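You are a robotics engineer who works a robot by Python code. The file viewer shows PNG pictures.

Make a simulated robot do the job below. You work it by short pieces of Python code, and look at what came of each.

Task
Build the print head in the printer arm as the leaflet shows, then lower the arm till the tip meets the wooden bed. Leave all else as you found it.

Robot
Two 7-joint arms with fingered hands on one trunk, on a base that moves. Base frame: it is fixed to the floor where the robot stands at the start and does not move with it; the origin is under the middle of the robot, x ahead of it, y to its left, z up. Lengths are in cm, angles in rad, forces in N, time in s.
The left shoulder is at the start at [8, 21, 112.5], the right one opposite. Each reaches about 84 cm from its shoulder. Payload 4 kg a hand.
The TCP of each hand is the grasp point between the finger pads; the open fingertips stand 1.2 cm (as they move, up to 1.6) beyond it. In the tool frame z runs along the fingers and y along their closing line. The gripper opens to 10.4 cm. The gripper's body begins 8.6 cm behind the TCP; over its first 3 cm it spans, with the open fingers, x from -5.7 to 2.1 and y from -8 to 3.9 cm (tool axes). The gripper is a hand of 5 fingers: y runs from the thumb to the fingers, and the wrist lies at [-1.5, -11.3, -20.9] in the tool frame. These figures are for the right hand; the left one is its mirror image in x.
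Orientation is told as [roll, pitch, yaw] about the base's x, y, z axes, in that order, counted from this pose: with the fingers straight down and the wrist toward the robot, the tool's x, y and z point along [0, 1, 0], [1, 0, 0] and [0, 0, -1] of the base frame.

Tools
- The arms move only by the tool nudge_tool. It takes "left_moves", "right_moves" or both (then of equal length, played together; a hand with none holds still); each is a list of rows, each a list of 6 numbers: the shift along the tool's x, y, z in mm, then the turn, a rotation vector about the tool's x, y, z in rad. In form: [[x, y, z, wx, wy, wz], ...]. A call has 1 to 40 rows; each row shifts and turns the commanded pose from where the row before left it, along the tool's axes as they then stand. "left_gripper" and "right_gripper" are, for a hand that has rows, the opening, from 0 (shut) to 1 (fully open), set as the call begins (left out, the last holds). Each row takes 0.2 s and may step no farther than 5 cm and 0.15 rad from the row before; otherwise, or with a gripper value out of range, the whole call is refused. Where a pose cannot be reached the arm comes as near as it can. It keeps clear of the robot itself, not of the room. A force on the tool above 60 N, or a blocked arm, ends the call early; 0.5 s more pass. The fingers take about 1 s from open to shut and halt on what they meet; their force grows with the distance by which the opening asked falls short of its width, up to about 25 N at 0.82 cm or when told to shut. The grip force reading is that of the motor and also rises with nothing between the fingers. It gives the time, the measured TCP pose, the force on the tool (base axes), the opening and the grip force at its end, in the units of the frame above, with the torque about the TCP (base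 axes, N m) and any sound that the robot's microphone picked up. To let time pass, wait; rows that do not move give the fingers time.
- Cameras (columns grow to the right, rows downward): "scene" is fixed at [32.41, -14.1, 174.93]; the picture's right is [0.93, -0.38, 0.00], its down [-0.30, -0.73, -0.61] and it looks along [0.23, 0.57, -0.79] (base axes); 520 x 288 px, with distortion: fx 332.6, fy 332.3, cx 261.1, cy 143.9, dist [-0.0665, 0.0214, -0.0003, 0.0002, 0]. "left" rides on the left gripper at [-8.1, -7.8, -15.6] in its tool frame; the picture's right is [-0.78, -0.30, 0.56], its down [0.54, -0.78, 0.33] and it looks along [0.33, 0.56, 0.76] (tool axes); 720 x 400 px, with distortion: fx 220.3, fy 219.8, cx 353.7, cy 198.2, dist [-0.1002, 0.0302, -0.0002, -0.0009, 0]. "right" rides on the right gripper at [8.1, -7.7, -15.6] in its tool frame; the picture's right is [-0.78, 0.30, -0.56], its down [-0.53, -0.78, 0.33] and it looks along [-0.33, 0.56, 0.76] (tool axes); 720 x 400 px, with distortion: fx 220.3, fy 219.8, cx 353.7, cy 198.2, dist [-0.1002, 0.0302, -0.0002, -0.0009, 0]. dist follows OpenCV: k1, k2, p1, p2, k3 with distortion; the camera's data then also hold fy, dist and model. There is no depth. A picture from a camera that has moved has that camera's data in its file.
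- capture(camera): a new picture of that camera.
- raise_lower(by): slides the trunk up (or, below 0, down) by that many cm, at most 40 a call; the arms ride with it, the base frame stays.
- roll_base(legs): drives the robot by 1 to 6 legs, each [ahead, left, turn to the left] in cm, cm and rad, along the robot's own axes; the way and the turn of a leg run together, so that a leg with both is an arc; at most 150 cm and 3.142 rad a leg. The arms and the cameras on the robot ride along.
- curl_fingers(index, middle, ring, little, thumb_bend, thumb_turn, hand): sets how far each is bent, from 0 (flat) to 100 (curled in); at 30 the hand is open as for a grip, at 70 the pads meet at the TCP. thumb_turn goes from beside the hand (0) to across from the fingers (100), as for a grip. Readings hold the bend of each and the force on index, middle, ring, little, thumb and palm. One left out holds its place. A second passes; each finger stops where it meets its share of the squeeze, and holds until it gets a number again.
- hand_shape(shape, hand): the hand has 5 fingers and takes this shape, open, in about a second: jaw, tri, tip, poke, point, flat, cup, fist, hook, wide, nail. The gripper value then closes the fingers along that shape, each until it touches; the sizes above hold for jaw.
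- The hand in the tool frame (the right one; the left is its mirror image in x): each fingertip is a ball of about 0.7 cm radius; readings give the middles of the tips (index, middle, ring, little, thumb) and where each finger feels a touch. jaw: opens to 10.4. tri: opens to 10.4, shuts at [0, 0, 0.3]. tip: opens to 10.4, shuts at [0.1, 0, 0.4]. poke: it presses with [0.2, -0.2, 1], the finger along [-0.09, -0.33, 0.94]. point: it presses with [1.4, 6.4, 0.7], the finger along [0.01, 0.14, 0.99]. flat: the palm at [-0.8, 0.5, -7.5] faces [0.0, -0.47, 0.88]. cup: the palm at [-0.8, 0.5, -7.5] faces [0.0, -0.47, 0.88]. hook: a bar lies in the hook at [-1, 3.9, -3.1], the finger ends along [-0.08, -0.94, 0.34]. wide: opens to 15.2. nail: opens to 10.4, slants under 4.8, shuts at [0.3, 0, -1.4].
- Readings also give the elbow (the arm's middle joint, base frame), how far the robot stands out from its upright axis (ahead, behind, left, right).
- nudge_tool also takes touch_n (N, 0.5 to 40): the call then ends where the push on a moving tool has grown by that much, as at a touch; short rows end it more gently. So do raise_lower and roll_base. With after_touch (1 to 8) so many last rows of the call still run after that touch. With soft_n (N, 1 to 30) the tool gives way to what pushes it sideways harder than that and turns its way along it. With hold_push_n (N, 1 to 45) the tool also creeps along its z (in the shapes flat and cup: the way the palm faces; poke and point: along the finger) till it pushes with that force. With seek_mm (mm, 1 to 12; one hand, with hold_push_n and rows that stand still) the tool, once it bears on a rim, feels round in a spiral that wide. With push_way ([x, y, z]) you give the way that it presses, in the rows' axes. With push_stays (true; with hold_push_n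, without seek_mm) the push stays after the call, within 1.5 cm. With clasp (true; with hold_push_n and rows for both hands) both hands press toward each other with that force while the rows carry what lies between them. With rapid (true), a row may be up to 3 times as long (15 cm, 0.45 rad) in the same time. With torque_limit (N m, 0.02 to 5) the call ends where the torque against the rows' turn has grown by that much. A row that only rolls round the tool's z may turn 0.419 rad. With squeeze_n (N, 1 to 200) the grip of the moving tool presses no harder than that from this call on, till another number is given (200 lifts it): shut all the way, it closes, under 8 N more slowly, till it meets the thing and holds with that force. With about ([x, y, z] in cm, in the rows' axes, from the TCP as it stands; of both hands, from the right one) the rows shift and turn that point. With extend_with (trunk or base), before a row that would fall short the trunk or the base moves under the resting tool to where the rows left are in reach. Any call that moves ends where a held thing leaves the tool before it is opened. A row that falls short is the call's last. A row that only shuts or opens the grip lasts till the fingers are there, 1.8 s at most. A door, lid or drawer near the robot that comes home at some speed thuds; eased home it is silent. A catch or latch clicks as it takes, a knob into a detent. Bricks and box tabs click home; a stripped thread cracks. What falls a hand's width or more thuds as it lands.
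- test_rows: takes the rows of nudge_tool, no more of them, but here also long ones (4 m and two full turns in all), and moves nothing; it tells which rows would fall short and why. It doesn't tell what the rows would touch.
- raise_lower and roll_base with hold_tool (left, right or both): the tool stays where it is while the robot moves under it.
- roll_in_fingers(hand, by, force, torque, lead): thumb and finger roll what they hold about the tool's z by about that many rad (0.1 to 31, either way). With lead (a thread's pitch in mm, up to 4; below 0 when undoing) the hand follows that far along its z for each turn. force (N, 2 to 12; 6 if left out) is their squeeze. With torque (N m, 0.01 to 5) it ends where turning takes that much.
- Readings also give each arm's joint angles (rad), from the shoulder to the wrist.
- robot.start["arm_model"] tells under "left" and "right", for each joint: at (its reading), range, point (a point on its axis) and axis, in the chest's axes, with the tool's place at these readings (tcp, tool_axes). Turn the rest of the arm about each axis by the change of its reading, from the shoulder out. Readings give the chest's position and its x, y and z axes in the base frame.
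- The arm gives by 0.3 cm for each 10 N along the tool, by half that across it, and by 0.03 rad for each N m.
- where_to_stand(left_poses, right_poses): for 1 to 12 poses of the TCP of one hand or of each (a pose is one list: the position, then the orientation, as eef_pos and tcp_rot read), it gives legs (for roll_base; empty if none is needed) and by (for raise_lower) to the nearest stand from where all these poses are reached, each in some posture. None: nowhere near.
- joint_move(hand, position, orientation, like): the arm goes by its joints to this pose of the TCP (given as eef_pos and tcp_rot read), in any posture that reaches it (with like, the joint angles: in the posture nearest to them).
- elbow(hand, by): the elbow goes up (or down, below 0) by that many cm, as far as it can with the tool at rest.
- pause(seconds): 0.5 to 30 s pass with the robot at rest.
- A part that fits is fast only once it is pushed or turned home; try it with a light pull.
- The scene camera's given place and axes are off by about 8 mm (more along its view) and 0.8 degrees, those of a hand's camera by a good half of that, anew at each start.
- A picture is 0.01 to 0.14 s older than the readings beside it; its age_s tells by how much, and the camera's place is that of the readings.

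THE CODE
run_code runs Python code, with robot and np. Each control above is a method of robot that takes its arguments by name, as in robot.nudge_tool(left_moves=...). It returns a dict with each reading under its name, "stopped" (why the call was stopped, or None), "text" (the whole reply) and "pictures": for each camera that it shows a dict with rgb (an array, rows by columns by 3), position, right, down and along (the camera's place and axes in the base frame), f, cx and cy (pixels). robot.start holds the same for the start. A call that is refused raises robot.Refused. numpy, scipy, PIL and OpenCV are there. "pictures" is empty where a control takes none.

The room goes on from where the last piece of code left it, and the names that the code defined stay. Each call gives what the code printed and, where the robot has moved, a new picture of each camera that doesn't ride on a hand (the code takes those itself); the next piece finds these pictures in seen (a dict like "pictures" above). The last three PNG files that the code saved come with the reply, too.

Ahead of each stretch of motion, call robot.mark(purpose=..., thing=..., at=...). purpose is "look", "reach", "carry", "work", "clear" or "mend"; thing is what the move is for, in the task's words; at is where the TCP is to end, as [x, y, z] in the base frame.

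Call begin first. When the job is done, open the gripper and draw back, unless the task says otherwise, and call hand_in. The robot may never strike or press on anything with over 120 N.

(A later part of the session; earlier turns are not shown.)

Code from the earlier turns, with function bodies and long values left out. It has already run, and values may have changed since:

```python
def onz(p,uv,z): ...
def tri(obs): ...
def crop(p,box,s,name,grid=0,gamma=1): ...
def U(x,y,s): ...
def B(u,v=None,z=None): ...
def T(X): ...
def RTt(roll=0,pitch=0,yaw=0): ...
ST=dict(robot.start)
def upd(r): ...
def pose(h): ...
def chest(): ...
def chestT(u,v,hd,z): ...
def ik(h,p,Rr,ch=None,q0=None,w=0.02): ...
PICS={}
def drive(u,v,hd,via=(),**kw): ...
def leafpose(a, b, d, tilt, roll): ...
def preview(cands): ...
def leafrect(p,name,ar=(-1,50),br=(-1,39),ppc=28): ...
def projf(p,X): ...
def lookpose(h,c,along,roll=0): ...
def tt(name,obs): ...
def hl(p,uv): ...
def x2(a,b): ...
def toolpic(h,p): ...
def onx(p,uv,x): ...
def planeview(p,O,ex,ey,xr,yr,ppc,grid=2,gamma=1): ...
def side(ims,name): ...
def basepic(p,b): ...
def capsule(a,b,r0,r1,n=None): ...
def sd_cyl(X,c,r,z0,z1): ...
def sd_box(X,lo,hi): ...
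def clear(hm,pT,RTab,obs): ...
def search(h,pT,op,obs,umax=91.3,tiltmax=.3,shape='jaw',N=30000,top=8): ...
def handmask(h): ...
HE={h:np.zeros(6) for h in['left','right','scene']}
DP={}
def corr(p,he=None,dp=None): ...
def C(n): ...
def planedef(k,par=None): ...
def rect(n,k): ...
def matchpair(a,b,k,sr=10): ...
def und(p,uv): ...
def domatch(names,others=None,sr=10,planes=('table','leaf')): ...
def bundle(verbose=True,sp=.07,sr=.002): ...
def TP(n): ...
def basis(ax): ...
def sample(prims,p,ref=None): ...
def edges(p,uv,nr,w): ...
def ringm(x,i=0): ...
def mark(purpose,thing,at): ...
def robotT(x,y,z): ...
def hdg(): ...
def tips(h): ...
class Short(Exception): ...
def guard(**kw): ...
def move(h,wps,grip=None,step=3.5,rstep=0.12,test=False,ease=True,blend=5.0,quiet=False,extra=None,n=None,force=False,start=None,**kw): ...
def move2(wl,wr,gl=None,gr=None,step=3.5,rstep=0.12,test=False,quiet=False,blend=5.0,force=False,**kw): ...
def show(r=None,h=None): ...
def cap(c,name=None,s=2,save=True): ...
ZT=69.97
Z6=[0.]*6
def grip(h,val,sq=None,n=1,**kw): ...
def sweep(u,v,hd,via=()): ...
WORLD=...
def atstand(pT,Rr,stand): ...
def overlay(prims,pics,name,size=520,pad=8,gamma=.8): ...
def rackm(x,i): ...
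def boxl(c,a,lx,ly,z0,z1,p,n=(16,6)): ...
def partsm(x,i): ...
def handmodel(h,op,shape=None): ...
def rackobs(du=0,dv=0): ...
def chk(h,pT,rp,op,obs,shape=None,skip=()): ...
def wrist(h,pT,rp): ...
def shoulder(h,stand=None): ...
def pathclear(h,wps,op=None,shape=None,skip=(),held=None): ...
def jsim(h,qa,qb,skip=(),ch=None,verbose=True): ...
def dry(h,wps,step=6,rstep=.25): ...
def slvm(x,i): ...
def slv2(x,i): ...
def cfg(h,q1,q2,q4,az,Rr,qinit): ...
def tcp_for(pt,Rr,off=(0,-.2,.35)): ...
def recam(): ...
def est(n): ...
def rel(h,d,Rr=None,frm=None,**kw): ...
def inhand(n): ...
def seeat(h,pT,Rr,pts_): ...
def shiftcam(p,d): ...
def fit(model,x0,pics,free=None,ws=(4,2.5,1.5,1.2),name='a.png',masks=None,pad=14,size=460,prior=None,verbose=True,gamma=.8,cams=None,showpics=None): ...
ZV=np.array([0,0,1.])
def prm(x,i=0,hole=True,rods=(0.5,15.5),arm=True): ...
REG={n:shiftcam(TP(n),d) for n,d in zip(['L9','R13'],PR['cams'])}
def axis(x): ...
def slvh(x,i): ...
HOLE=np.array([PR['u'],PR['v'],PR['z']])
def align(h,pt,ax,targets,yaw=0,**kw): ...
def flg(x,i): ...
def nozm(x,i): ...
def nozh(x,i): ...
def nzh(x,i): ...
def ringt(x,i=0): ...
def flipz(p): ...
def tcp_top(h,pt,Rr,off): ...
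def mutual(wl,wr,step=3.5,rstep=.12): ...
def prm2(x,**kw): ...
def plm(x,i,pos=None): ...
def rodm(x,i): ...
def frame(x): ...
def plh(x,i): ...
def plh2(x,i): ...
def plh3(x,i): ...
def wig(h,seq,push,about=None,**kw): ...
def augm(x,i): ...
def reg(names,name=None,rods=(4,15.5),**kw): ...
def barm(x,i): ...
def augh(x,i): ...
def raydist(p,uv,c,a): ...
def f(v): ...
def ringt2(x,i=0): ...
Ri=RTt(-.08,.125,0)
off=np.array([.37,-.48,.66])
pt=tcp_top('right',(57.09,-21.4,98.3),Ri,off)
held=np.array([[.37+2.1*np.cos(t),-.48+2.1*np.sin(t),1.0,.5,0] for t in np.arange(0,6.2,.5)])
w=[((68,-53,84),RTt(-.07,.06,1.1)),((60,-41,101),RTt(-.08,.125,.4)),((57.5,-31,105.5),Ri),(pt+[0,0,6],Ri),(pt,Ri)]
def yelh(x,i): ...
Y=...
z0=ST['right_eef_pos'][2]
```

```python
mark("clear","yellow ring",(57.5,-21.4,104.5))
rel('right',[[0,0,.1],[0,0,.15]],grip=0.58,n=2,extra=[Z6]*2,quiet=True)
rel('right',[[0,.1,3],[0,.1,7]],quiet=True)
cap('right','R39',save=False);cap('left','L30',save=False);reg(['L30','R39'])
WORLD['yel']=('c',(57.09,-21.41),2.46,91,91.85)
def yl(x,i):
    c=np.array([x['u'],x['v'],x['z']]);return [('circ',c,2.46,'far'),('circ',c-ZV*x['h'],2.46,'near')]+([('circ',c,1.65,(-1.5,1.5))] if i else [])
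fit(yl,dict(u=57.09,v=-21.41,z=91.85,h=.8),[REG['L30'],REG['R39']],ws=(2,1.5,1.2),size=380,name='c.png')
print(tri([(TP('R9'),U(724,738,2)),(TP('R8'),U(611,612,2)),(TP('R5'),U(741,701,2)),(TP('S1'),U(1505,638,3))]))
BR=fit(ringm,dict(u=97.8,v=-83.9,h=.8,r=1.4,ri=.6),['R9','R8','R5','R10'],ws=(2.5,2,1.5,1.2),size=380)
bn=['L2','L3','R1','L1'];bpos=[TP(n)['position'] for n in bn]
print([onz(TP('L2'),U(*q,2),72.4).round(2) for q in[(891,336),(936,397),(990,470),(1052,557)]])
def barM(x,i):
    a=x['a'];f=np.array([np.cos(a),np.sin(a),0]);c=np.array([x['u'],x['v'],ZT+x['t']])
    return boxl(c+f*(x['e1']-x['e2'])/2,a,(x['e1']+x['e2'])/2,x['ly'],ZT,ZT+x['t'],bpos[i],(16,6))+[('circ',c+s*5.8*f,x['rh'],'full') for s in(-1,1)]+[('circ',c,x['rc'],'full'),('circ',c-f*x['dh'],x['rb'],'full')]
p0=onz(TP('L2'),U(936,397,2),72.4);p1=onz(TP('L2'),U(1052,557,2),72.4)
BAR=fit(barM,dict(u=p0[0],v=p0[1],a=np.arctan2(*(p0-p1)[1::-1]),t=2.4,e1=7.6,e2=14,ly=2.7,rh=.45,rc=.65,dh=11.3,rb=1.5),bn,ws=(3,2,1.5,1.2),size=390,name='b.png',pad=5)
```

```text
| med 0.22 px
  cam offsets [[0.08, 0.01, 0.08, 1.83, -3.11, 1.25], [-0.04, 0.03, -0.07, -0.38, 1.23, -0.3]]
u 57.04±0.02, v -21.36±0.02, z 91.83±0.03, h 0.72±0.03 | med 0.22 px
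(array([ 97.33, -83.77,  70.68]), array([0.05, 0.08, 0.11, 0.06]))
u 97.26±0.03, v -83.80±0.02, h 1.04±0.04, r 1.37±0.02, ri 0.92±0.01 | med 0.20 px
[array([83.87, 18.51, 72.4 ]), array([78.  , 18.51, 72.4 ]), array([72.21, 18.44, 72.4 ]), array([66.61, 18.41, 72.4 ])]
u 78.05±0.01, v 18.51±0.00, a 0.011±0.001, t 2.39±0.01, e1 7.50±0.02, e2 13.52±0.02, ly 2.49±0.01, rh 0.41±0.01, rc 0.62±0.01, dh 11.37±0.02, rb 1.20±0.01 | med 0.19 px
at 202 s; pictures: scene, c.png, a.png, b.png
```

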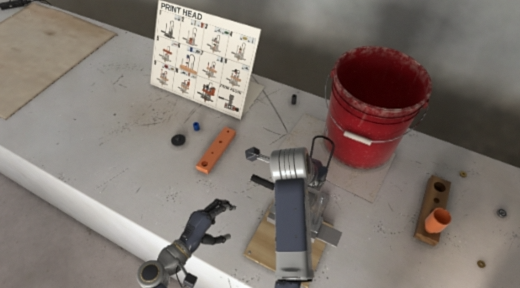

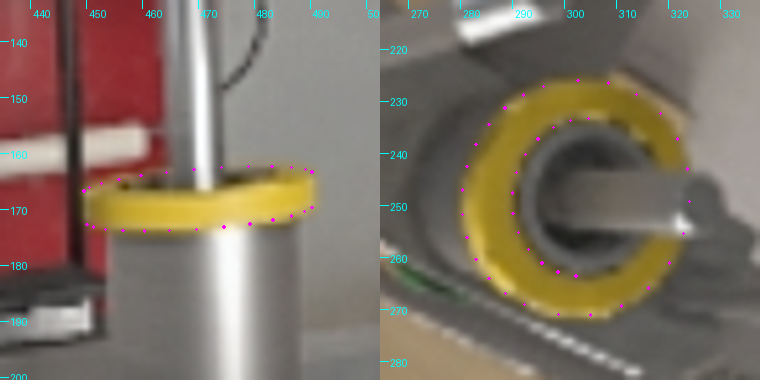

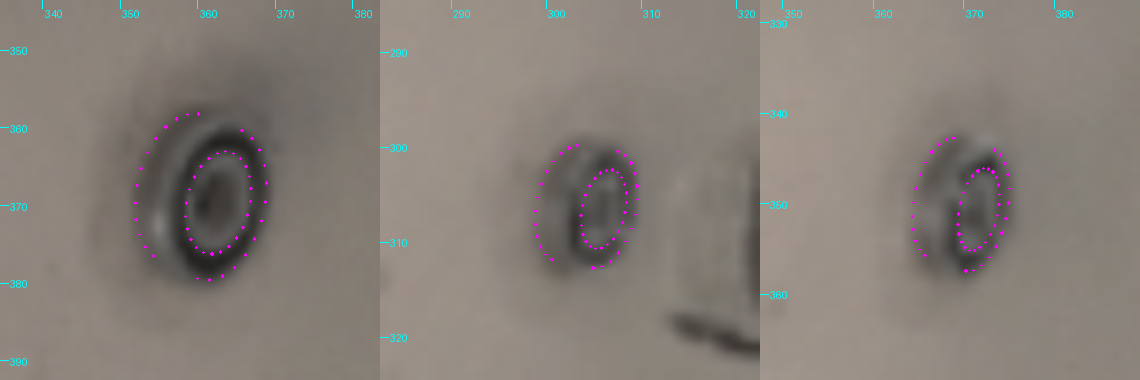

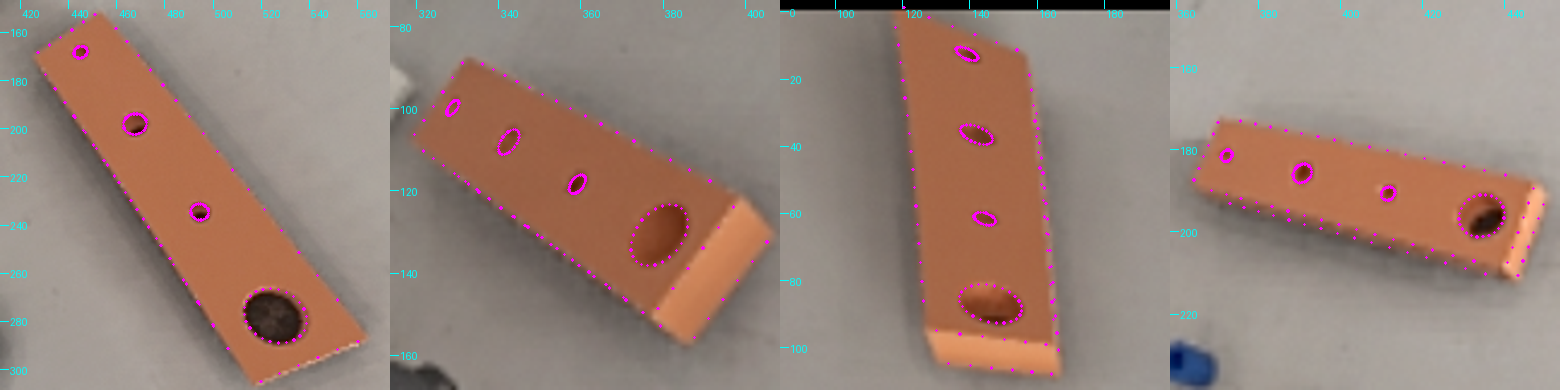

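```python
SA2=(7.4,-81,1.13)
Rq=RTt(-.03,-.025,-.1);gq=tcp_for((97.26,-83.8,70.85),Rq,(0,-.2,.35))
print(ik('right',B(gq),Rq,chestT(*SA2,112.4),q0=[1.1,1.2,.3,.4,0,-1,0]))
pre=atstand(gq+[-7,0,14],Rq,SA2);print(pre[0])
wr=[((57.6,-21.4,105),None),((63,-31,106),RTt(-.06,.05,0)),(pre[0]+[-6,6,5],pre[1]),pre]
wl=[(robotT(50,10,91),RTt(-.3,-.4,hdg()-.4)),(robotT(33,40,90),RTt(0,-.15,hdg()-.1))]
a=pathclear('right',wr);b=pathclear('left',wl);m=mutual(wl,wr)
assert min(a,b)>.5 and m>3
mark("reach","bearing",gq)
move2(wl,wr,gr=.4)
c,um=sweep(*SA2);assert c>2
r=drive(*SA2);print(r['text'][-120:])
cap('right','R40')
```

```text
(array([ 1.13,  1.12,  0.12,  0.2 , -0.24, -0.65,  0.14]), np.float64(3.887518077483633e-05), array([ 56.04, -82.63,  97.55]), array([ 85.56, -83.48,  91.87]))
[ 89.2 -68.1  85.2]
clearance (cm, at share of path): {}
clearance (cm, at share of path): {}
hands apart min 17.8 at row 0 of 21
left [-11.41 -10.09  89.94] rpy [0.002, -0.148, 0.951] F [ 0.1 -1.1  0.2] open 6.81 ff [0.1, 0.0, 0.1, 0.0, 0.1, 0.0] q [1.08, 0.34, 0.05, 2.16, 0.82, -2.01, -0.67] elb [-12. -34.  84.]
right [ 89.17 -67.96  84.76] rpy [-0.02, -0.021, -0.178] F [-0.5  0.8 -1.2] open 4.22 ff [0.0, 0.1, 0.1, 0.0, 0.0, 0.0] q [0.59, 1.43, 1.62, 1.11, -1.11, -0.88, -0.64] elb [ 55. -47. 109.]
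 t 206.8 base [  6.65 -58.58] 1.049 chest z 112.53
base u range 6.6..7.4 {'rack': 10.8, 'hop': 6.6, 'hop2': 11.1}
left [-14.47 -33.88  89.98] rpy [0.0, -0.15, 1.03] F [0.1 0.  0.1] open 6.81 ff [0.1, 0.0, 0.1, 0.0, 0.0, 0.0] q [1.08, 0.34, 0.05, 2.16, 0.82, -2.01, -0.67] elb [-13. -58.  84.]
right [ 90.31 -83.7   84.8 ] rpy [-0.021, -0.02, -0.102] F [-0.6  0.   0.6] open 4.22 ff [0.1, 0.0, 0.1, 0.0, 0.0, 0.0] q [0.59, 1.44, 1.62, 1.11, -1.11, -0.88, -0.64] elb [ 54. -66. 109.]
 t 209.0 base [  7.79 -80.42] 1.129 chest z 112.57
tion: [58.35, -56.11, 112.57]
chest axes: [[-0.2652, 0.9642, -0.0013], [-0.9642, -0.2652, 0.001], [0.0006, 0.0015, 1.0]]
at 209 s; pictures: scene, R40.png
```

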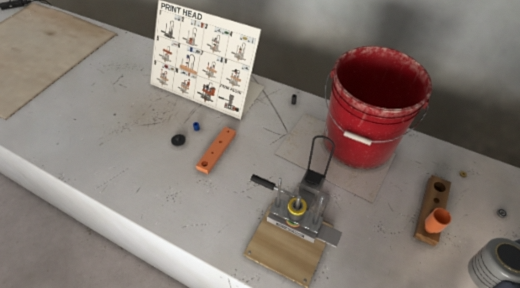

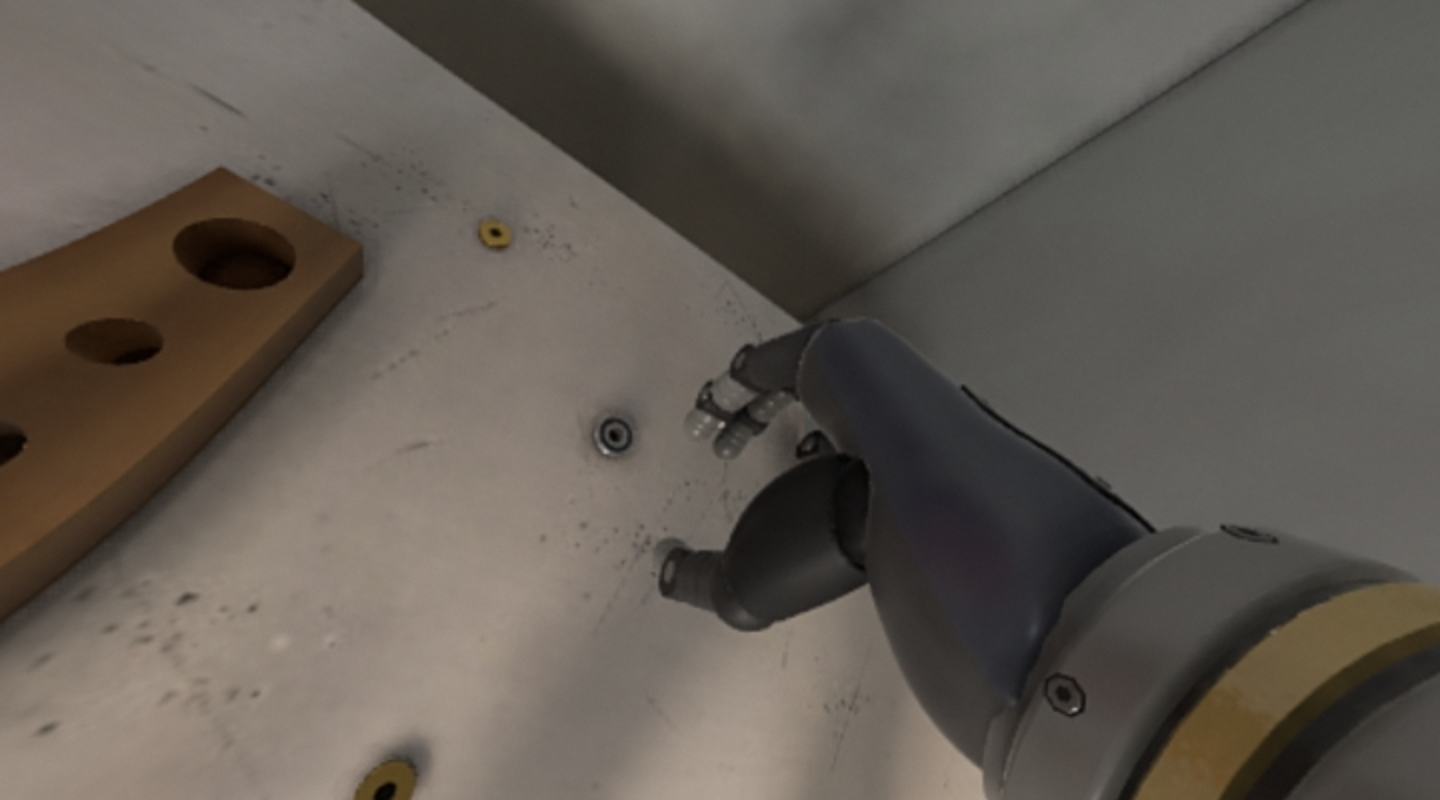

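```python
WORLD.update(rack=('b',(75.1,-64.7,70),(100,-57.7,73.2)))
Rq=RTt(-.03,-.012,-.1);gq=tcp_for((97.26,-83.8,70.85),Rq,(0,-.2,.35))
w=[(gq+[-1.5,0,6],Rq),(gq+[0,0,2.2],Rq)];print(dry('right',w+[(gq-[0,0,.2],Rq)],2))
move('right',w)
cap('right','R41',save=False);domatch(['R40','R41']);bundle(verbose=False);print(DP.get('R41'),HE['right'])
def brm(x,i): return ringm(x)+[('circ',(x['u'],x['v'],ZT+x['h']),x['r2'],'full')]
BR=fit(brm,{**BR,'r2':1.25},['R41','R40','R9'],ws=(2.5,2,1.5,1.2),size=450)
```

```text
(8, 'every row is in reach')
right [ 97.58 -83.94  73.5 ] rpy [-0.033, -0.01, -0.098] F [-0.1 -0.2  0. ] open 4.22 ff [0.0, 0.0, 0.1, 0.0, 0.0, 0.1] q [0.99, 1.23, 1.45, 0.31, -1.31, -0.63, -0.12] elb [ 58. -77. 102.]
 t 210.6 base [  7.8  -80.43] 1.129 chest z 112.57
[-0.01  0.05 -0.01  0.    0.    0.  ] [ 0.38 -0.31  0.81  0.   -0.    0.  ]
u 97.36±0.01, v -83.87±0.02, h 0.95±0.03, r 1.29±0.01, ri 0.93±0.01, r2 1.30±0.01 | med 0.18 px
at 211 s; pictures: scene, a.png
```

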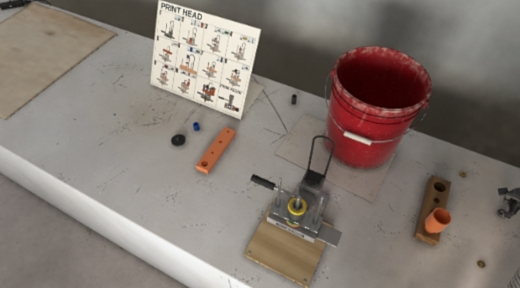

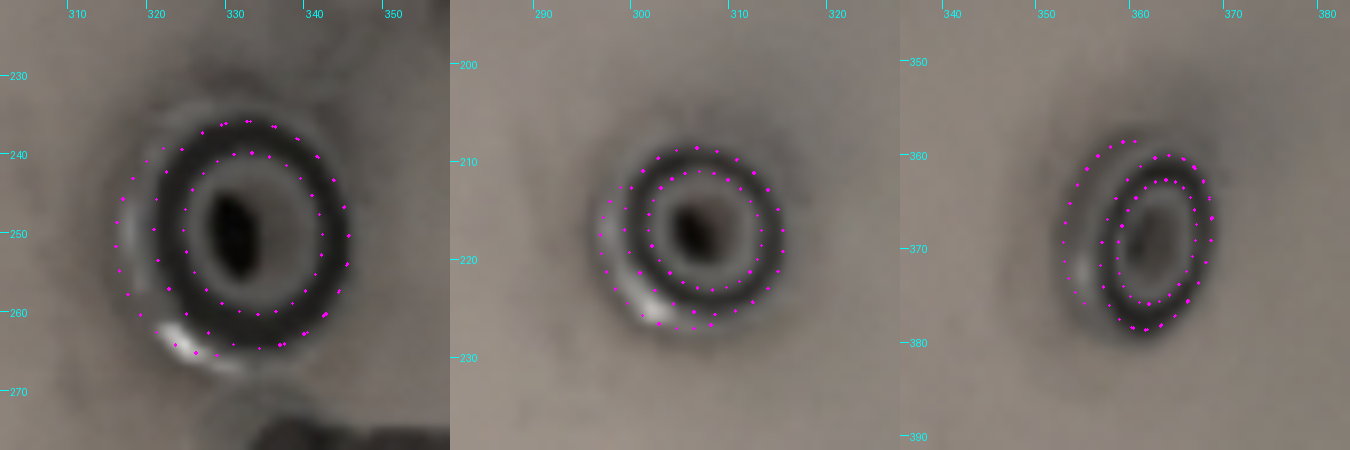

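```python
def touchdown(h,n,target,Rr,off,over=.5):
    p,_=est(n);d=tcp_for(target,Rr,off)-p;print('d',d)
    rel(h,[[d[0],d[1],d[2]+.8]],step=.8,quiet=True)
    r=rel(h,[0,0,-.8-over],step=.2,ease=False,touch_n=2.5);print(tips(h)[[0,1,4]])
touchdown('right','R41',(BR['u'],BR['v'],70.85),Rq,(0,-.1,.35))
mark("carry","bearing",(57.2,-21.4,95.5))
rel('right',[0,0,-.08],n=1,grip=0.0,squeeze_n=7,extra=[Z6]*5);print(ST['right_fingertips'])
cap('right','R42',save=False)
rel('right',[0,0,2.5],step=.8);print(ST['right_fingertips'])
cap('right','R43',save=False)
side([crop(PICS[n],(300,200,390,300),5.5,'/tmp/x.jpg',gamma=.8,grid=20) for n in['R42','R43']],'a.png')
```

```text
d [-0.03  0.08 -2.22]
STOPPED: stopped in row 6 (right hand): the force on the tool changed by as much as was asked; the commanded pose now lies on the row's line, as far along as the tool got
right [ 97.67 -83.84  71.21] rpy [-0.031, -0.011, -0.101] F [-0.  -0.6  0.7] open 4.24 ff [0.0, 0.1, 0.0, 0.0, 0.7, 0.0] q [1.06, 1.2, 1.39, 0.18, -1.35, -0.58, -0.0] elb [ 58. -78. 102.]
 t 213.2 base [  7.8  -80.43] 1.129 chest z 112.57
   right_touch : [None, None, None, None, [0.43, -3.26, 1.18]]
   stopped in row 6 (right hand) : the force on the tool changed by as much as was asked; the commanded pose now lies on the row's line, as far along as the tool got
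[[100.53 -83.19  70.82]
 [100.37 -85.07  70.89]
 [ 94.86 -83.51  70.83]]
right [ 97.46 -83.89  71.36] rpy [-0.029, -0.009, -0.099] F [-1.2  0.3  2.4] open 2.26 ff [3.5, 2.6, 0.1, 0.1, 8.3, 0.1] q [1.05, 1.2, 1.39, 0.18, -1.35, -0.58, -0.01] elb [ 58. -78. 102.]
 t 215.6 base [  7.8  -80.43] 1.129 chest z 112.57
   left_mean force : [-0.34, 0.14, 0.15]
   right_mean force : [-0.98, -0.55, 2.99]
   right_touch : [[0.68, 1.0, 0.49], [-0.79, 1.27, 0.32], None, None, [0.11, -1.95, 0.58]]
[[0.92, 1.54, 0.44], [-0.9, 1.95, 0.42], [-2.46, -0.58, -6.58], [-3.64, -0.62, -7.01], [0.04, -2.22, 0.28]]
right [ 97.63 -83.66  73.64] rpy [-0.033, -0.012, -0.1] F [-0.9  0.2 -0.1] open 2.24 ff [3.3, 2.8, 0.0, 0.0, 6.3, 0.0] q [0.99, 1.23, 1.43, 0.31, -1.29, -0.63, -0.11] elb [ 58. -77. 102.]
 t 216.9 base [  7.8  -80.43] 1.129 chest z 112.57
   right_touch : [[0.59, 1.09, 0.36], [-0.73, 1.45, 0.38], None, None, [0.06, -1.67, 0.3]]
[[0.92, 1.54, 0.44], [-0.9, 1.95, 0.42], [-2.49, -0.43, -6.54], [-3.68, -0.67, -6.92], [0.04, -2.22, 0.28]]
at 217 s; pictures: scene, a.png
```

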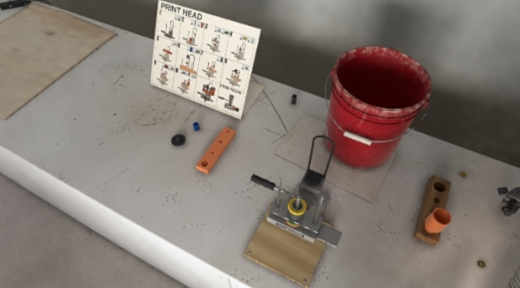

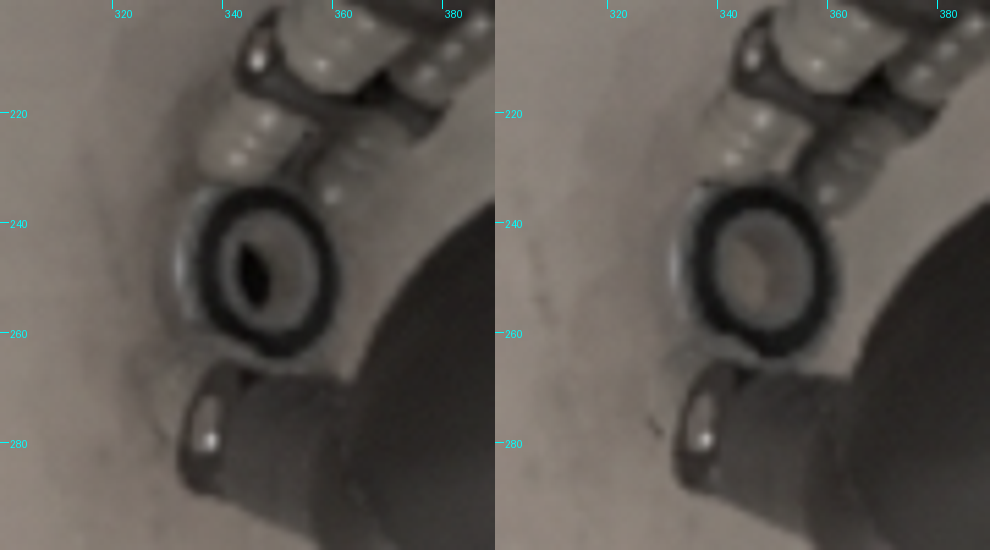

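```python
WORLD.update(bar=('b',(64.5,15.8,70),(85.6,21.2,72.4)),blue=('c',(81.5,31.5),1.2,70,73.2),lid=('c',(71.5,34.3),2.9,70,72.5))
w=[((92,-82,84),None),((70,-72,93),RTt(-.03,-.1,.4)),(robotT(42,-16,92),RTt(-.03,-.15,hdg()+.1))]
assert pathclear('right',w)>1
move('right',w)
SB=(6.3,15.5,-1.03)
for via in [(),[(-4,-45,.3)]]: print(sweep(*SB,via=via))
```

```text
clearance (cm, at share of path): {}
right [ 39.94 -49.66  92.03] rpy [-0.031, -0.154, 1.232] F [-0.5  0.5 -1.3] open 2.24 ff [3.4, 3.0, 0.0, 0.1, 6.6, 0.0] q [-1.3, 1.48, 1.61, 2.34, -0.74, -1.26, -1.25] elb [  6. -64. 110.]
 t 222.7 base [  7.8  -80.43] 1.129 chest z 112.42
   right_touch : [[0.67, 1.06, 0.49], [-0.86, 1.41, 0.47], None, None, [-0.01, -1.55, 0.34]]
base u range -21.7..7.8 {'table': 7.7, 'lever': 10.2}
(np.float64(7.739999999999995), np.float64(7.798805707472138))
base u range -10.0..7.8 {'table': 7.7, 'lever': 10.2}
(np.float64(7.739999999999995), np.float64(7.798805707472138))
at 223 s; pictures: scene
```

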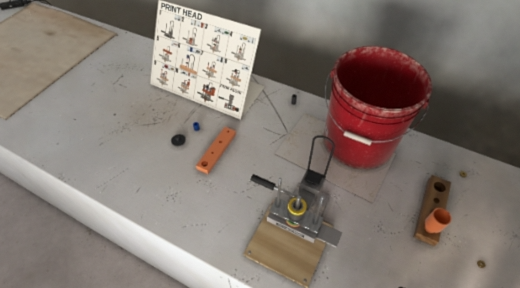

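```python
SB=(6.0,15.5,-1.03)
mark("reach","orange bar",(76,18.5,72))
r=drive(*SB,via=[(-4,-45,.3)]);print(r['text'][-100:])
cap('left','L31')
```

```text
left [56.57  7.83 89.84] rpy [-0.001, -0.149, -1.12] F [-0.5  0.5 -0.2] open 6.81 ff [0.0, 0.0, 0.1, 0.1, 0.1, 0.1] q [1.08, 0.35, 0.04, 2.16, 0.82, -2.01, -0.67] elb [36. 20. 83.]
right [ 13.52 -29.29  92.12] rpy [-0.031, -0.151, -0.92] F [ 0.1 -0.7  0.5] open 1.84 ff [2.6, 3.4, 0.0, 0.0, 3.4, 0.0] q [-1.3, 1.48, 1.61, 2.34, -0.74, -1.26, -1.25] elb [ 20.   7. 110.]
 t 229.1 base [ 4.99 15.37] -1.018 chest z 112.37
   right_touch : [[0.51, 0.9, 0.59], [-0.36, 1.46, 1.14], None, None, [-0.17, -1.47, 0.42]]
   cut short : leg 2
axes: [[0.9516, -0.3072, -0.0015], [0.3072, 0.9516, -0.0015], [0.0019, 0.001, 1.0]]
cut short: leg 2
at 229 s; pictures: scene, L31.png
```

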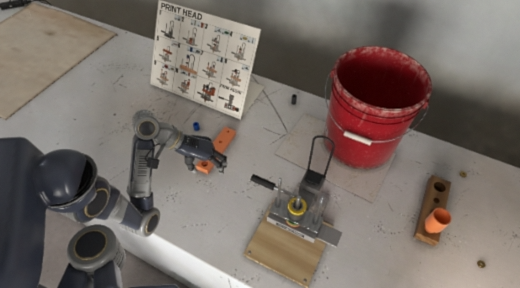

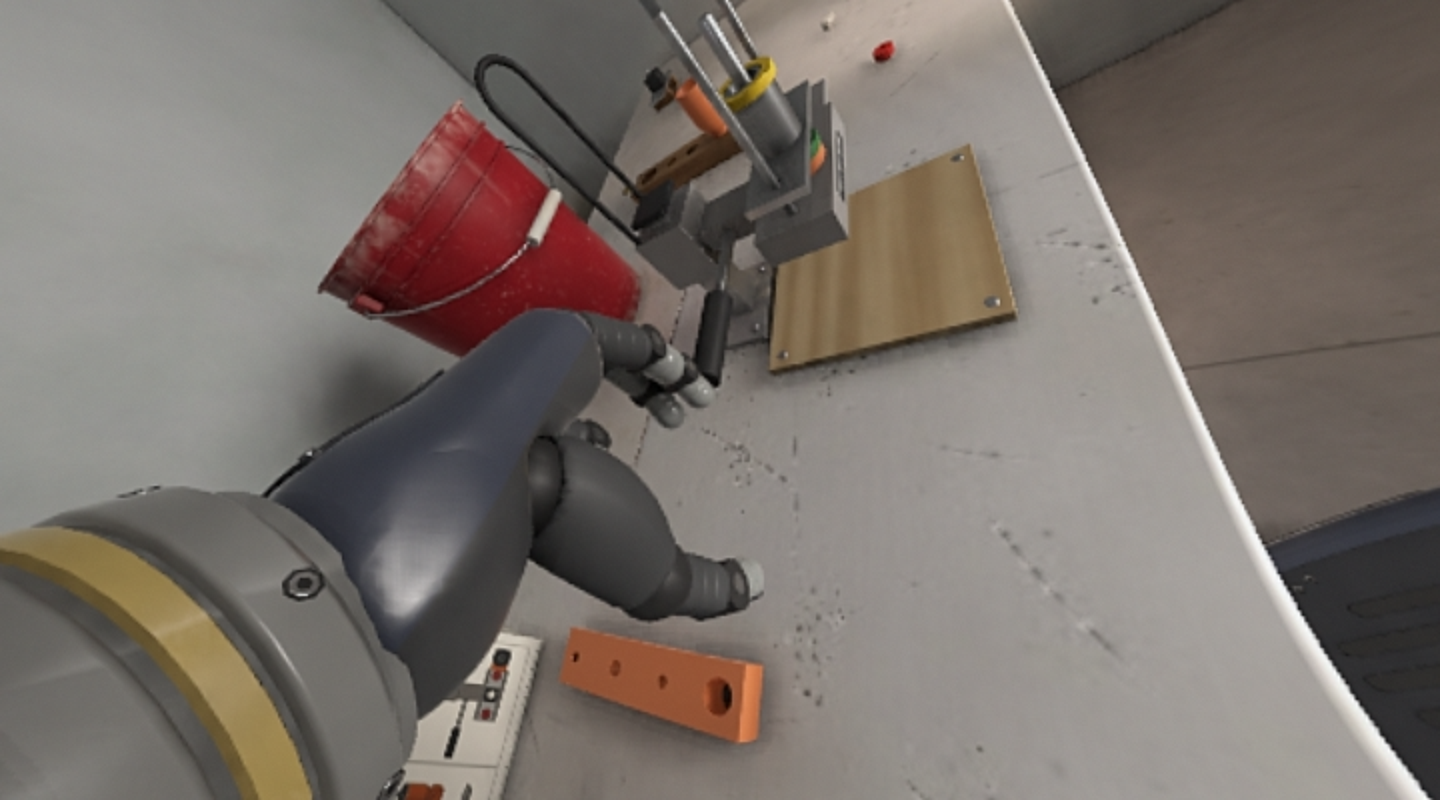

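```python
cap('right','R44',save=False);print(ST['right_fingertips'],ST['right_finger_force'])
side([crop(PICS[n],(300,200,390,300),6.5,'/tmp/x.jpg',gamma=.7,grid=20) for n in['R43','R44']],'a.png')
```

```text
[[0.87, 1.11, 0.46], [-0.86, 1.69, 0.41], [-2.47, -0.48, -6.47], [-3.7, -0.54, -6.93], [-0.16, -1.94, 0.35]] 5.4
at 229 s; pictures: a.png
```

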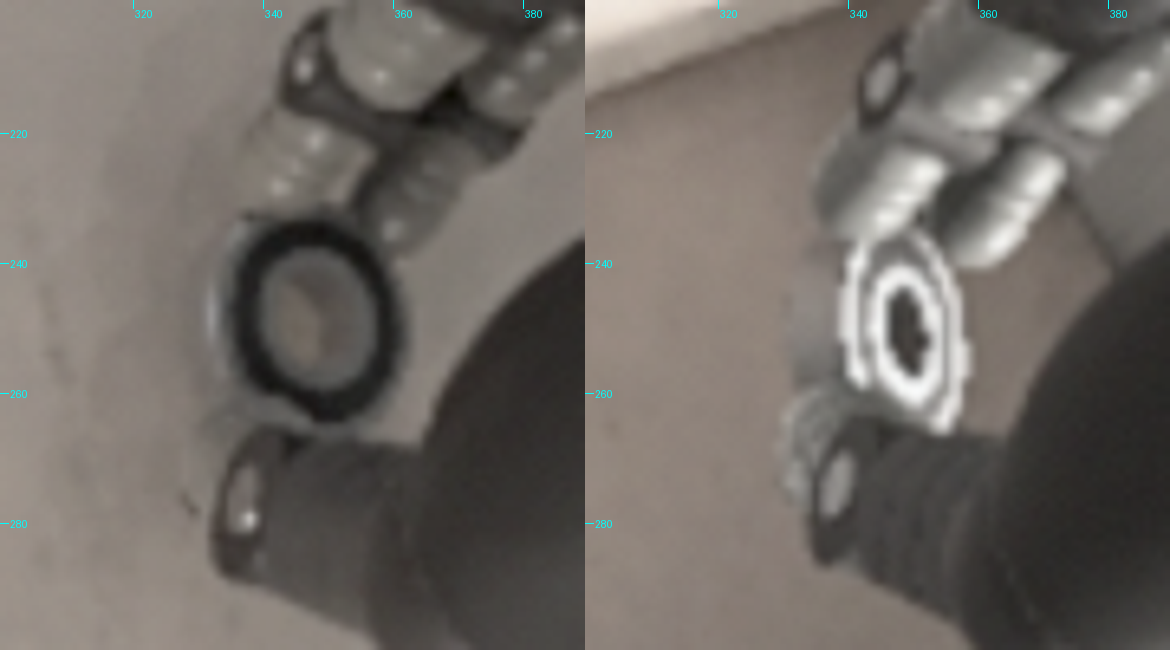

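```python
mark("mend","bearing",(47,-1,71.5))
Rd=RTt(-.25,-.03,-.1)
wl=[((66,16,88),RTt(0,-.08,-1.35)),((74,18.5,82),RTt(0,-.02,-1.56))]
wr=[((38,-13,82),RTt(-.1,-.08,-.3)),((47,-1,74.5),Rd)]
a=pathclear('right',wr);b=pathclear('left',wl);m=mutual(wl,wr)
assert min(a,b)>.5 and m>3
move2(wl,wr)
cap('right','R45',save=False);crop(PICS['R45'],(280,200,400,310),5,'a.png',gamma=.7,grid=20)
```

```text
clearance (cm, at share of path): {}
clearance (cm, at share of path): {}
hands apart min 23.8 at row 15 of 16
left [74.05 18.29 81.92] rpy [0.0, -0.015, -1.557] F [0.2 1.4 0.9] open 6.81 ff [0.0, 0.0, 0.0, 0.1, 0.0, 0.0] q [1.5, 0.9, -0.52, 1.05, 1.1, -1.8, -1.4] elb [47. 30. 93.]
right [47.12 -0.96 74.23] rpy [-0.249, -0.031, -0.105] F [-0.7 -0.6  0. ] open 1.87 ff [1.3, 5.4, 0.0, 0.0, 5.4, 0.1] q [-1.78, 1.31, 1.88, 1.17, -1.35, -0.48, -0.52] elb [ 11.  19. 106.]
 t 234.1 base [ 4.99 15.37] -1.018 chest z 112.62
   right_touch : [[0.5, 0.81, 0.46], [-0.52, 1.5, 1.1], None, None, [-0.13, -1.29, 0.4]]
at 234 s; pictures: scene, a.png
```

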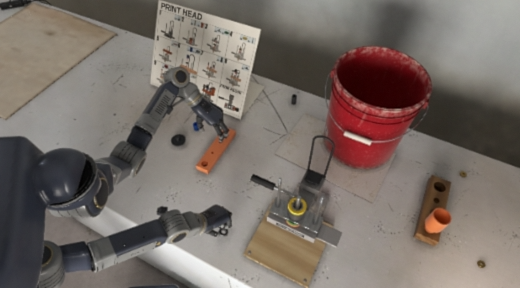

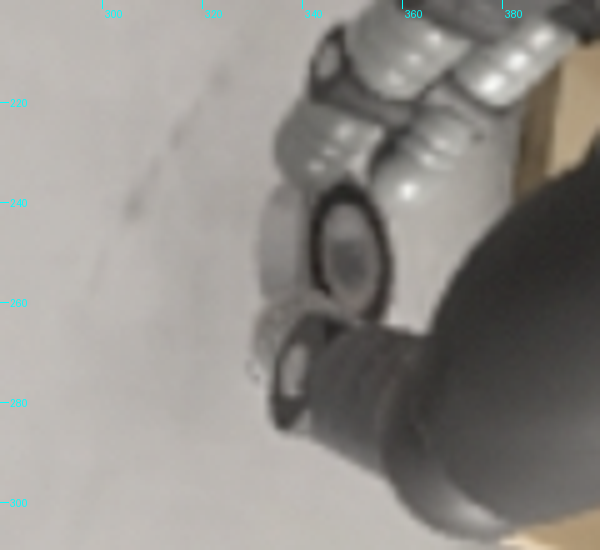

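```python
r=rel('right',[0,0,-3.2],step=.3,ease=False,touch_n=2.5)
grip('right',0.42,n=3)
cap('right','R46',save=False);crop(PICS['R46'],(280,200,400,310),5,'a.png',gamma=.7,grid=20)
```

```text
STOPPED: stopped in row 11 (right hand): the force on the tool changed by as much as was asked; the commanded pose now lies on the row's line, as far along as the tool got
right [47.01 -0.9  71.65] rpy [-0.249, -0.031, -0.105] F [-0.   0.1  0. ] open 1.89 ff [1.0, 4.8, 0.1, 0.0, 5.4, 0.1] q [-1.76, 1.25, 1.88, 1.11, -1.33, -0.44, -0.48] elb [ 11.  18. 104.]
 t 236.9 base [ 4.99 15.37] -1.018 chest z 112.61
   right_touch : [[0.44, 0.76, 0.43], [-0.77, 1.55, 1.1], None, None, [-0.09, -1.43, 0.43]]
   stopped in row 11 (right hand) : the force on the tool changed by as much as was asked; the commanded pose now lies on the row's line, as far along as the tool got
right [47.01 -0.92 71.65] rpy [-0.249, -0.031, -0.105] F [-0.9  0.1 -0.8] open 4.39 ff [0.0, 0.0, 0.1, 0.0, 0.0, 0.1] q [-1.76, 1.25, 1.88, 1.11, -1.33, -0.44, -0.49] elb [ 11.  18. 104.]
 t 238.8 base [ 4.99 15.37] -1.018 chest z 112.62
   left_mean force : [0.1, -0.01, -0.01]
   right_mean force : [0.2, 0.04, -0.17]
   tips [[0.94, 2.92, 0.43], [-0.85, 2.9, 0.41], [-2.45, -0.73, -5.58], [-3.57, -0.85, -6.14], [0.02, -2.97, 0.34]]
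at 239 s; pictures: scene, a.png
```

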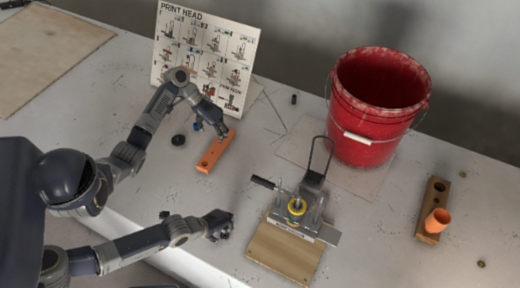

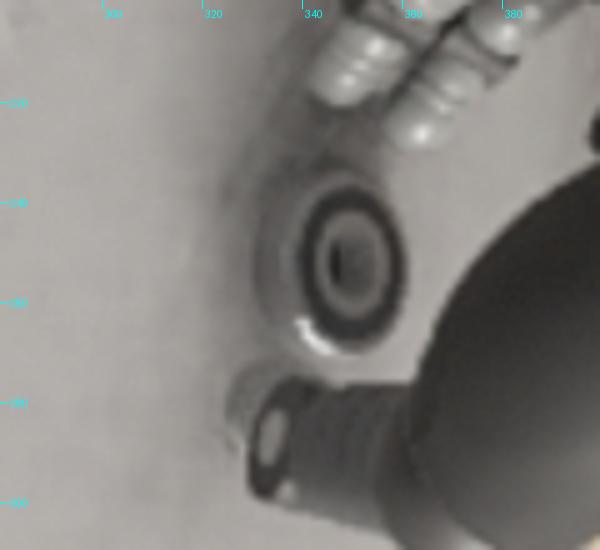

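```python
BR2=fit(brm,{**BR,'u':46.8,'v':-.9},['R46'],free=['u','v'],ws=(4,3,2,1.5,1.2),name=None)
WORLD['bear']=('c',(BR2['u'],BR2['v']),1.55,70,70.9)
upd(robot.hand_shape(shape='jaw',hand='left'))
pr_,Rv=lookpose('right',(29,-34,96),(1,-.1,-.22),-0.15);pr_=T(pr_);print(pr_,seeat('right',pr_,Rv,[HOLE,HOLE+[0,0,8],HOLE+[0,-5.8,18],HOLE+[0,5.8,18]]))
Rb_=RTt(0,-.01,-np.pi/2+BAR['a']);gb=tcp_for((76.05,18.49,71.25),Rb_,(0,-.3,.35))
wr=[((47,-1,76),Rd),((42,-14,82),RTt(.1,-.25,-.15)),((41,-30,87),RTt(.5,-.55,-.3)),(pr_,Rv)]
wl=[(gb+[0,0,6],Rb_),(gb+[0,0,3],Rb_)]
a=pathclear('right',wr);b=pathclear('left',wl,op=7);m=mutual(wl,wr)
assert min(a,b)>.3 and m>3
mark("reach","orange bar",gb)
move2(wl,wr,gl=.66)
cap('left','L32',save=False);cap('right','R47')
bn=['L32'];bpos=[TP(n)['position'] for n in bn]
B2=fit(barM,BAR,bn,free=['u','v','a'],ws=(3,2,1.5,1.2),size=600,pad=5,masks='hand')
```

```text
u 47.23±0.02, v -0.83±0.02 | med 0.36 px
[ 46.59 -36.28  88.47] (array([ 29., -34.,  96.]), [[234.0, 228.0], [236.0, 168.0], [289.0, 92.0], [191.0, 79.0]])
clearance (cm, at share of path): {'table': (1.5, 0.02), 'bear': (1.0, 0.02)}
clearance (cm, at share of path): {'bar': (1.5, 1.0)}
hands apart min 23.3 at row 0 of 15
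left [76.2  18.17 74.53] rpy [0.0, -0.015, -1.557] F [0.3 0.4 0. ] open 6.92 ff [0.0, 0.1, 0.1, 0.0, 0.1, 0.1] q [1.45, 0.89, -0.53, 0.8, 1.07, -1.63, -1.58] elb [47. 29. 92.]
right [ 46.57 -36.31  88.47] rpy [0.7, -0.737, -0.332] F [-0.2  0.1 -0.2] open 4.41 ff [0.0, 0.0, 0.0, 0.0, 0.1, 0.1] q [-0.43, 1.26, 1.84, 0.59, -0.03, -1.42, -1.48] elb [ 16. -18. 104.]
 t 243.2 base [ 4.99 15.37] -1.018 chest z 112.63
u 78.19±0.01, v 18.38±0.02, a 0.012±0.002 | med 0.23 px
at 243 s; pictures: scene, R47.png, a.png
```

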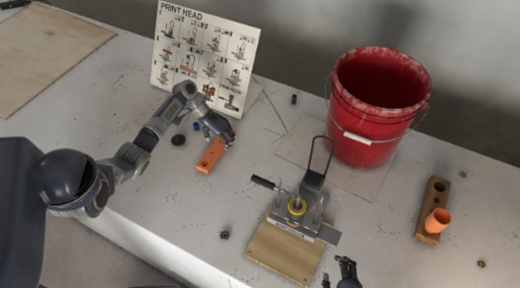

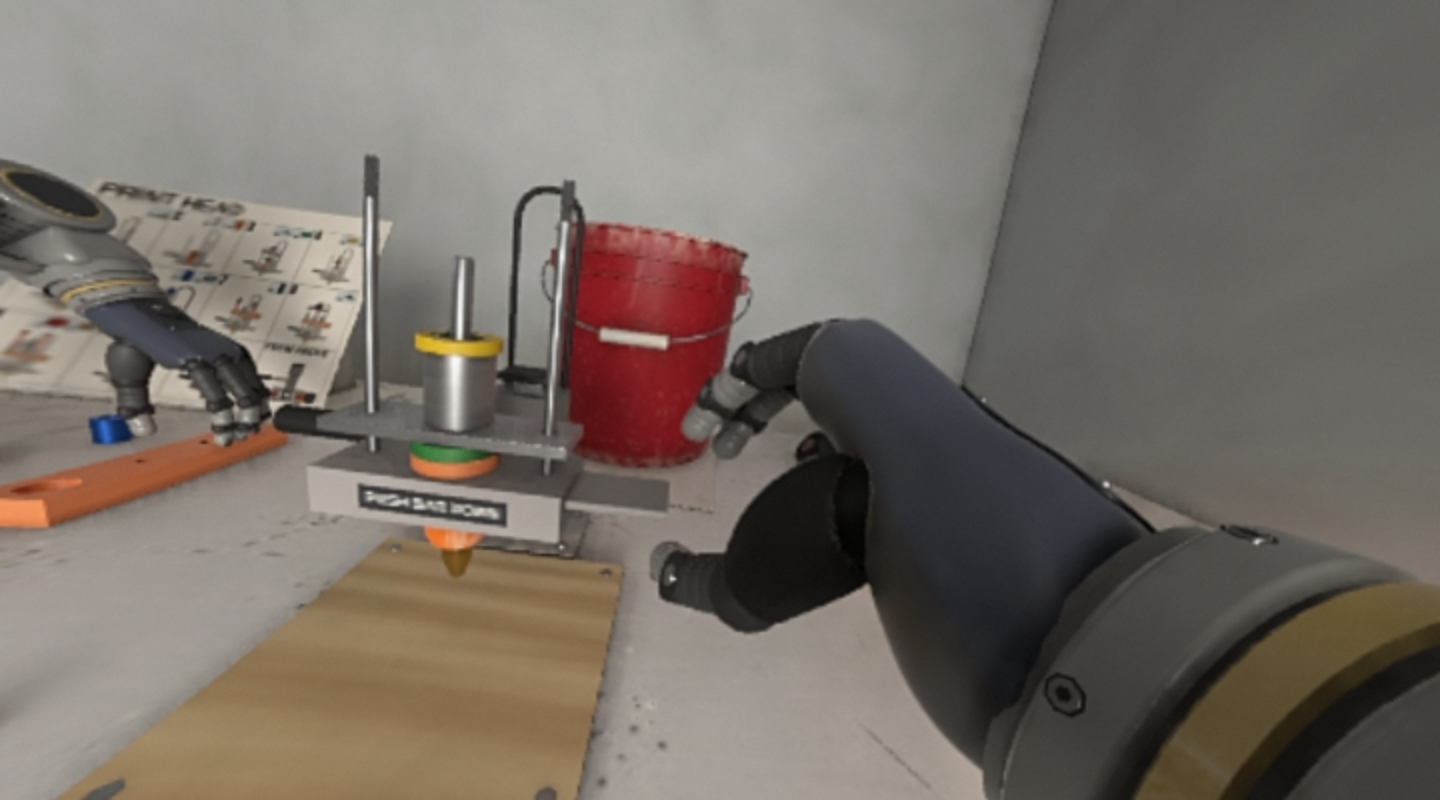

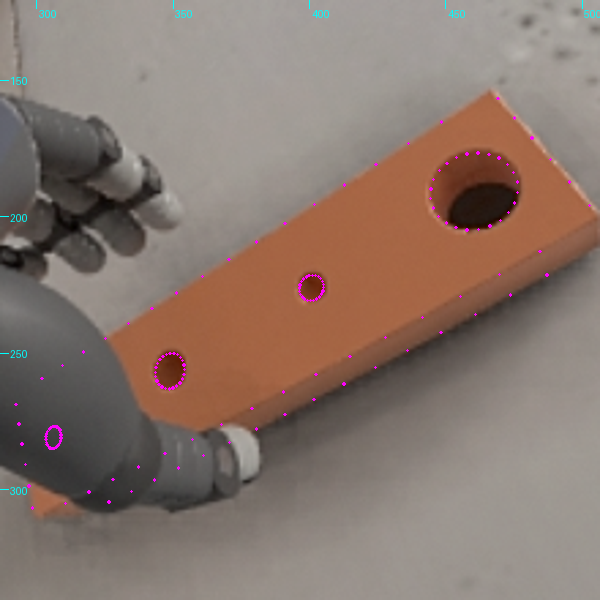

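```python
p,_=est('L32');gb=tcp_for((B2['u']-2.0,B2['v']-.02,71.25),Rb_,(0,-.3,.35))
rel('left',gb-p,step=1.0,touch_n=4,quiet=True)
grip('left',0.38,sq=18,n=4)
mark("carry","orange bar",(57.4,-23.4,93.5))
rel('left',[0,0,3],step=1.0);print(ST['left_fingertips'],ST['left_moment'])
assert ST['left_finger forces'][4]>8
WORLD.pop('bar')
held=np.array([[x,y-.3,.4,1.25,0] for x in np.linspace(-10.3,8.3,12) for y in(-1.3,1.3)])
Ri=RTt(0,-.01,0)
w=[((72,14,88),RTt(0,-.01,-1.3)),((62,0,104),RTt(0,-.01,-.5)),((58,-12,106),RTt(0,-.01,-.05)),((57.4,-21.5,105.5),Ri),((57.4,-23.43,104.6),Ri)]
assert pathclear('left',w,held=held)>.4
move('left',w)
cap('left','L33',save=False);cap('right','R48',save=False);reg(['L33','R48'],rods=(4,15.5))
side([crop(PICS['R48'],(160,30,360,160),4.2,'/tmp/x.jpg',gamma=.8,grid=20),crop(PICS['L33'],(290,130,560,330),2.7,'/tmp/x.jpg',gamma=.8,grid=50)],'a.png')
```

```text
left [76.15 18.24 71.77] rpy [0.0, -0.015, -1.557] F [ 0.5 -0.2  0. ] open 4.28 ff [6.1, 3.9, 1.8, 0.2, 11.8, 0.1] q [1.43, 0.88, -0.52, 0.71, 1.06, -1.57, -1.65] elb [47. 29. 92.]
 t 246.8 base [ 4.99 15.37] -1.018 chest z 112.63
   left_mean force : [0.08, -0.08, -0.03]
   left_touch : [[-0.57, 2.51, 0.39], [1.13, 2.31, 0.46], [2.75, 2.26, 0.05], [4.31, 2.36, -0.86], [-0.1, -2.61, 0.25]]
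   right_mean force : [-0.05, -0.03, -0.06]
   tips [[-0.62, 2.89, 0.42], [1.08, 2.91, 0.39], [2.81, 2.89, 0.02], [4.32, 2.73, -1.2], [-0.11, -3.07, 0.27]]
left [76.12 18.3  74.4 ] rpy [0.0, -0.015, -1.557] F [-0.6 -0.1 -2.3] open 4.26 ff [4.3, 2.7, 1.7, 0.6, 9.2, 0.0] q [1.44, 0.9, -0.51, 0.78, 1.06, -1.63, -1.59] elb [47. 29. 93.]
 t 248.1 base [ 5.   15.38] -1.018 chest z 112.63
   left_touch : [[-0.56, 2.37, 0.44], [1.06, 2.36, 0.36], [2.82, 2.35, 0.03], [4.28, 2.29, -0.79], [-0.02, -2.6, 0.34]]
[[-0.62, 2.89, 0.42], [1.08, 2.91, 0.39], [2.86, 2.96, 0.19], [4.32, 2.73, -1.2], [-0.04, -3.16, 0.33]] [0.01, -0.02, -0.01]
clearance (cm, at share of path): {'rodL': (1.2, 1.0), 'rodR': (1.2, 1.0)}
left [ 57.25 -23.71 104.68] rpy [0.002, -0.013, -0.005] F [ 0.6 -0.5 -1.2] open 4.26 ff [4.1, 2.4, 2.0, 0.5, 8.7, 0.1] q [0.52, 1.82, -1.43, 1.24, 1.09, -1.87, 1.61] elb [ 54.   7. 120.]
 t 252.6 base [ 4.99 15.37] -1.018 chest z 112.48
   left_touch : [[-0.54, 2.38, 0.43], [1.09, 2.38, 0.46], [2.66, 2.33, 0.02], [4.43, 2.29, -0.8], [0.06, -2.58, 0.29]]
 | med 0.24 px
  cam offsets [[0.07, 0.01, -0.02, 1.04, -2.19, -0.23], [-0.08, 0.02, -0.03, -2.04, 0.33, 1.03]]
at 253 s; pictures: scene, a.png
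```

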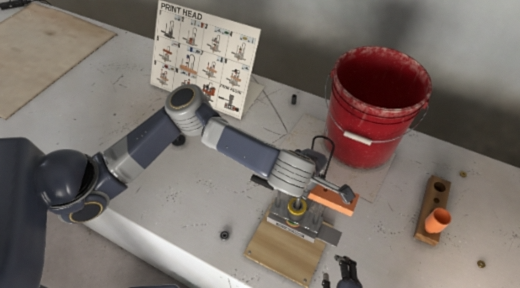

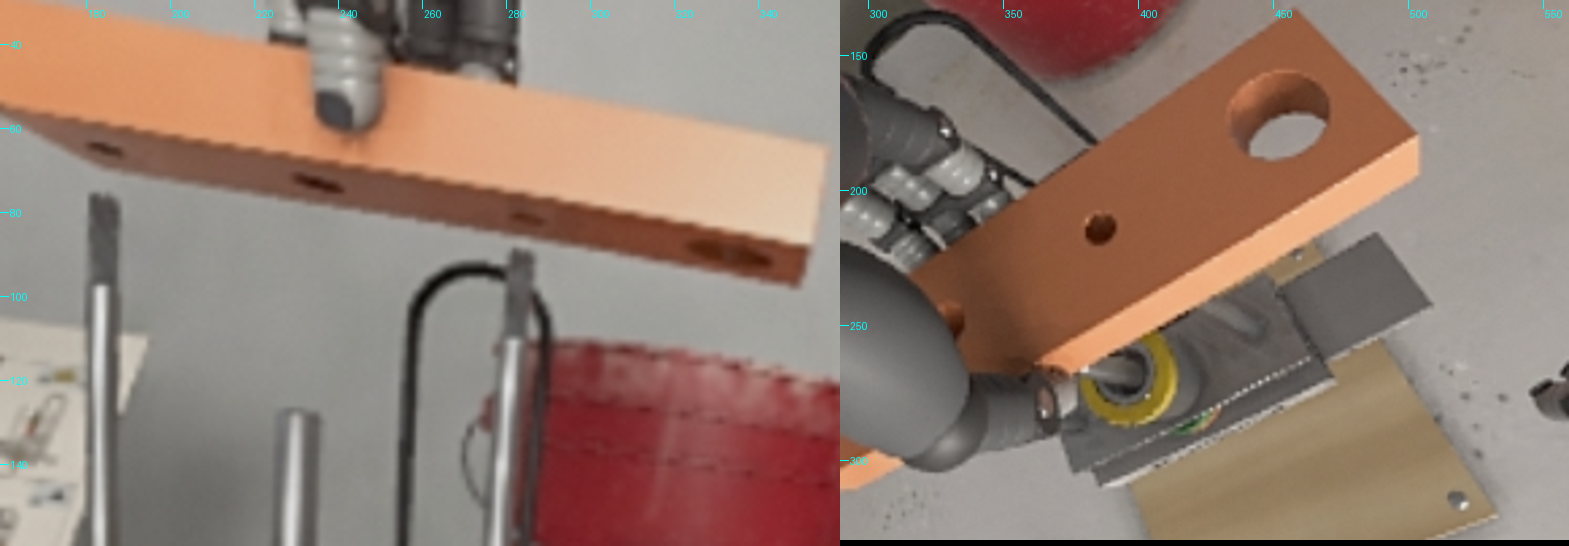

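```python
import inspect
print(BAR)
print(pose('left'), pose('right'))
```

```text
{'u': 78.05049148883153, 'v': 18.51376479876735, 'a': 0.011372023488347541, 't': 2.3936926172639024, 'e1': 7.502277501221599, 'e2': 13.515160063549589, 'ly': 2.487934770899853, 'rh': 0.4097453867716624, 'rc': 0.6162997926481931, 'dh': 11.366095503646754, 'rb': 1.1961966898114722}
(array([ 58.87,  19.34, 104.68]), array([[-0.65,  0.76,  0.01],
       [ 0.76,  0.65,  0.01],
       [ 0.  ,  0.01, -1.  ]])) (array([59.08,  2.82, 88.43]), array([[-0.68,  0.69,  0.24],
       [ 0.55,  0.27,  0.79],
       [ 0.48,  0.67, -0.57]]))
at 253 s; pictures: none, as the robot has not moved
```

```python
a=crop(PICS['L33'],(0,0,720,400),2,'a.png',grid=50,gamma=.8)
b=crop(PICS['R48'],(0,0,720,400),2,'b.png',grid=50,gamma=.8)
print(est('L33')[0], T(pose('left')[0]))
```

```text
[ 57.23 -23.7  104.65] [ 57.25 -23.71 104.68]
at 253 s; pictures: a.png, b.png
```

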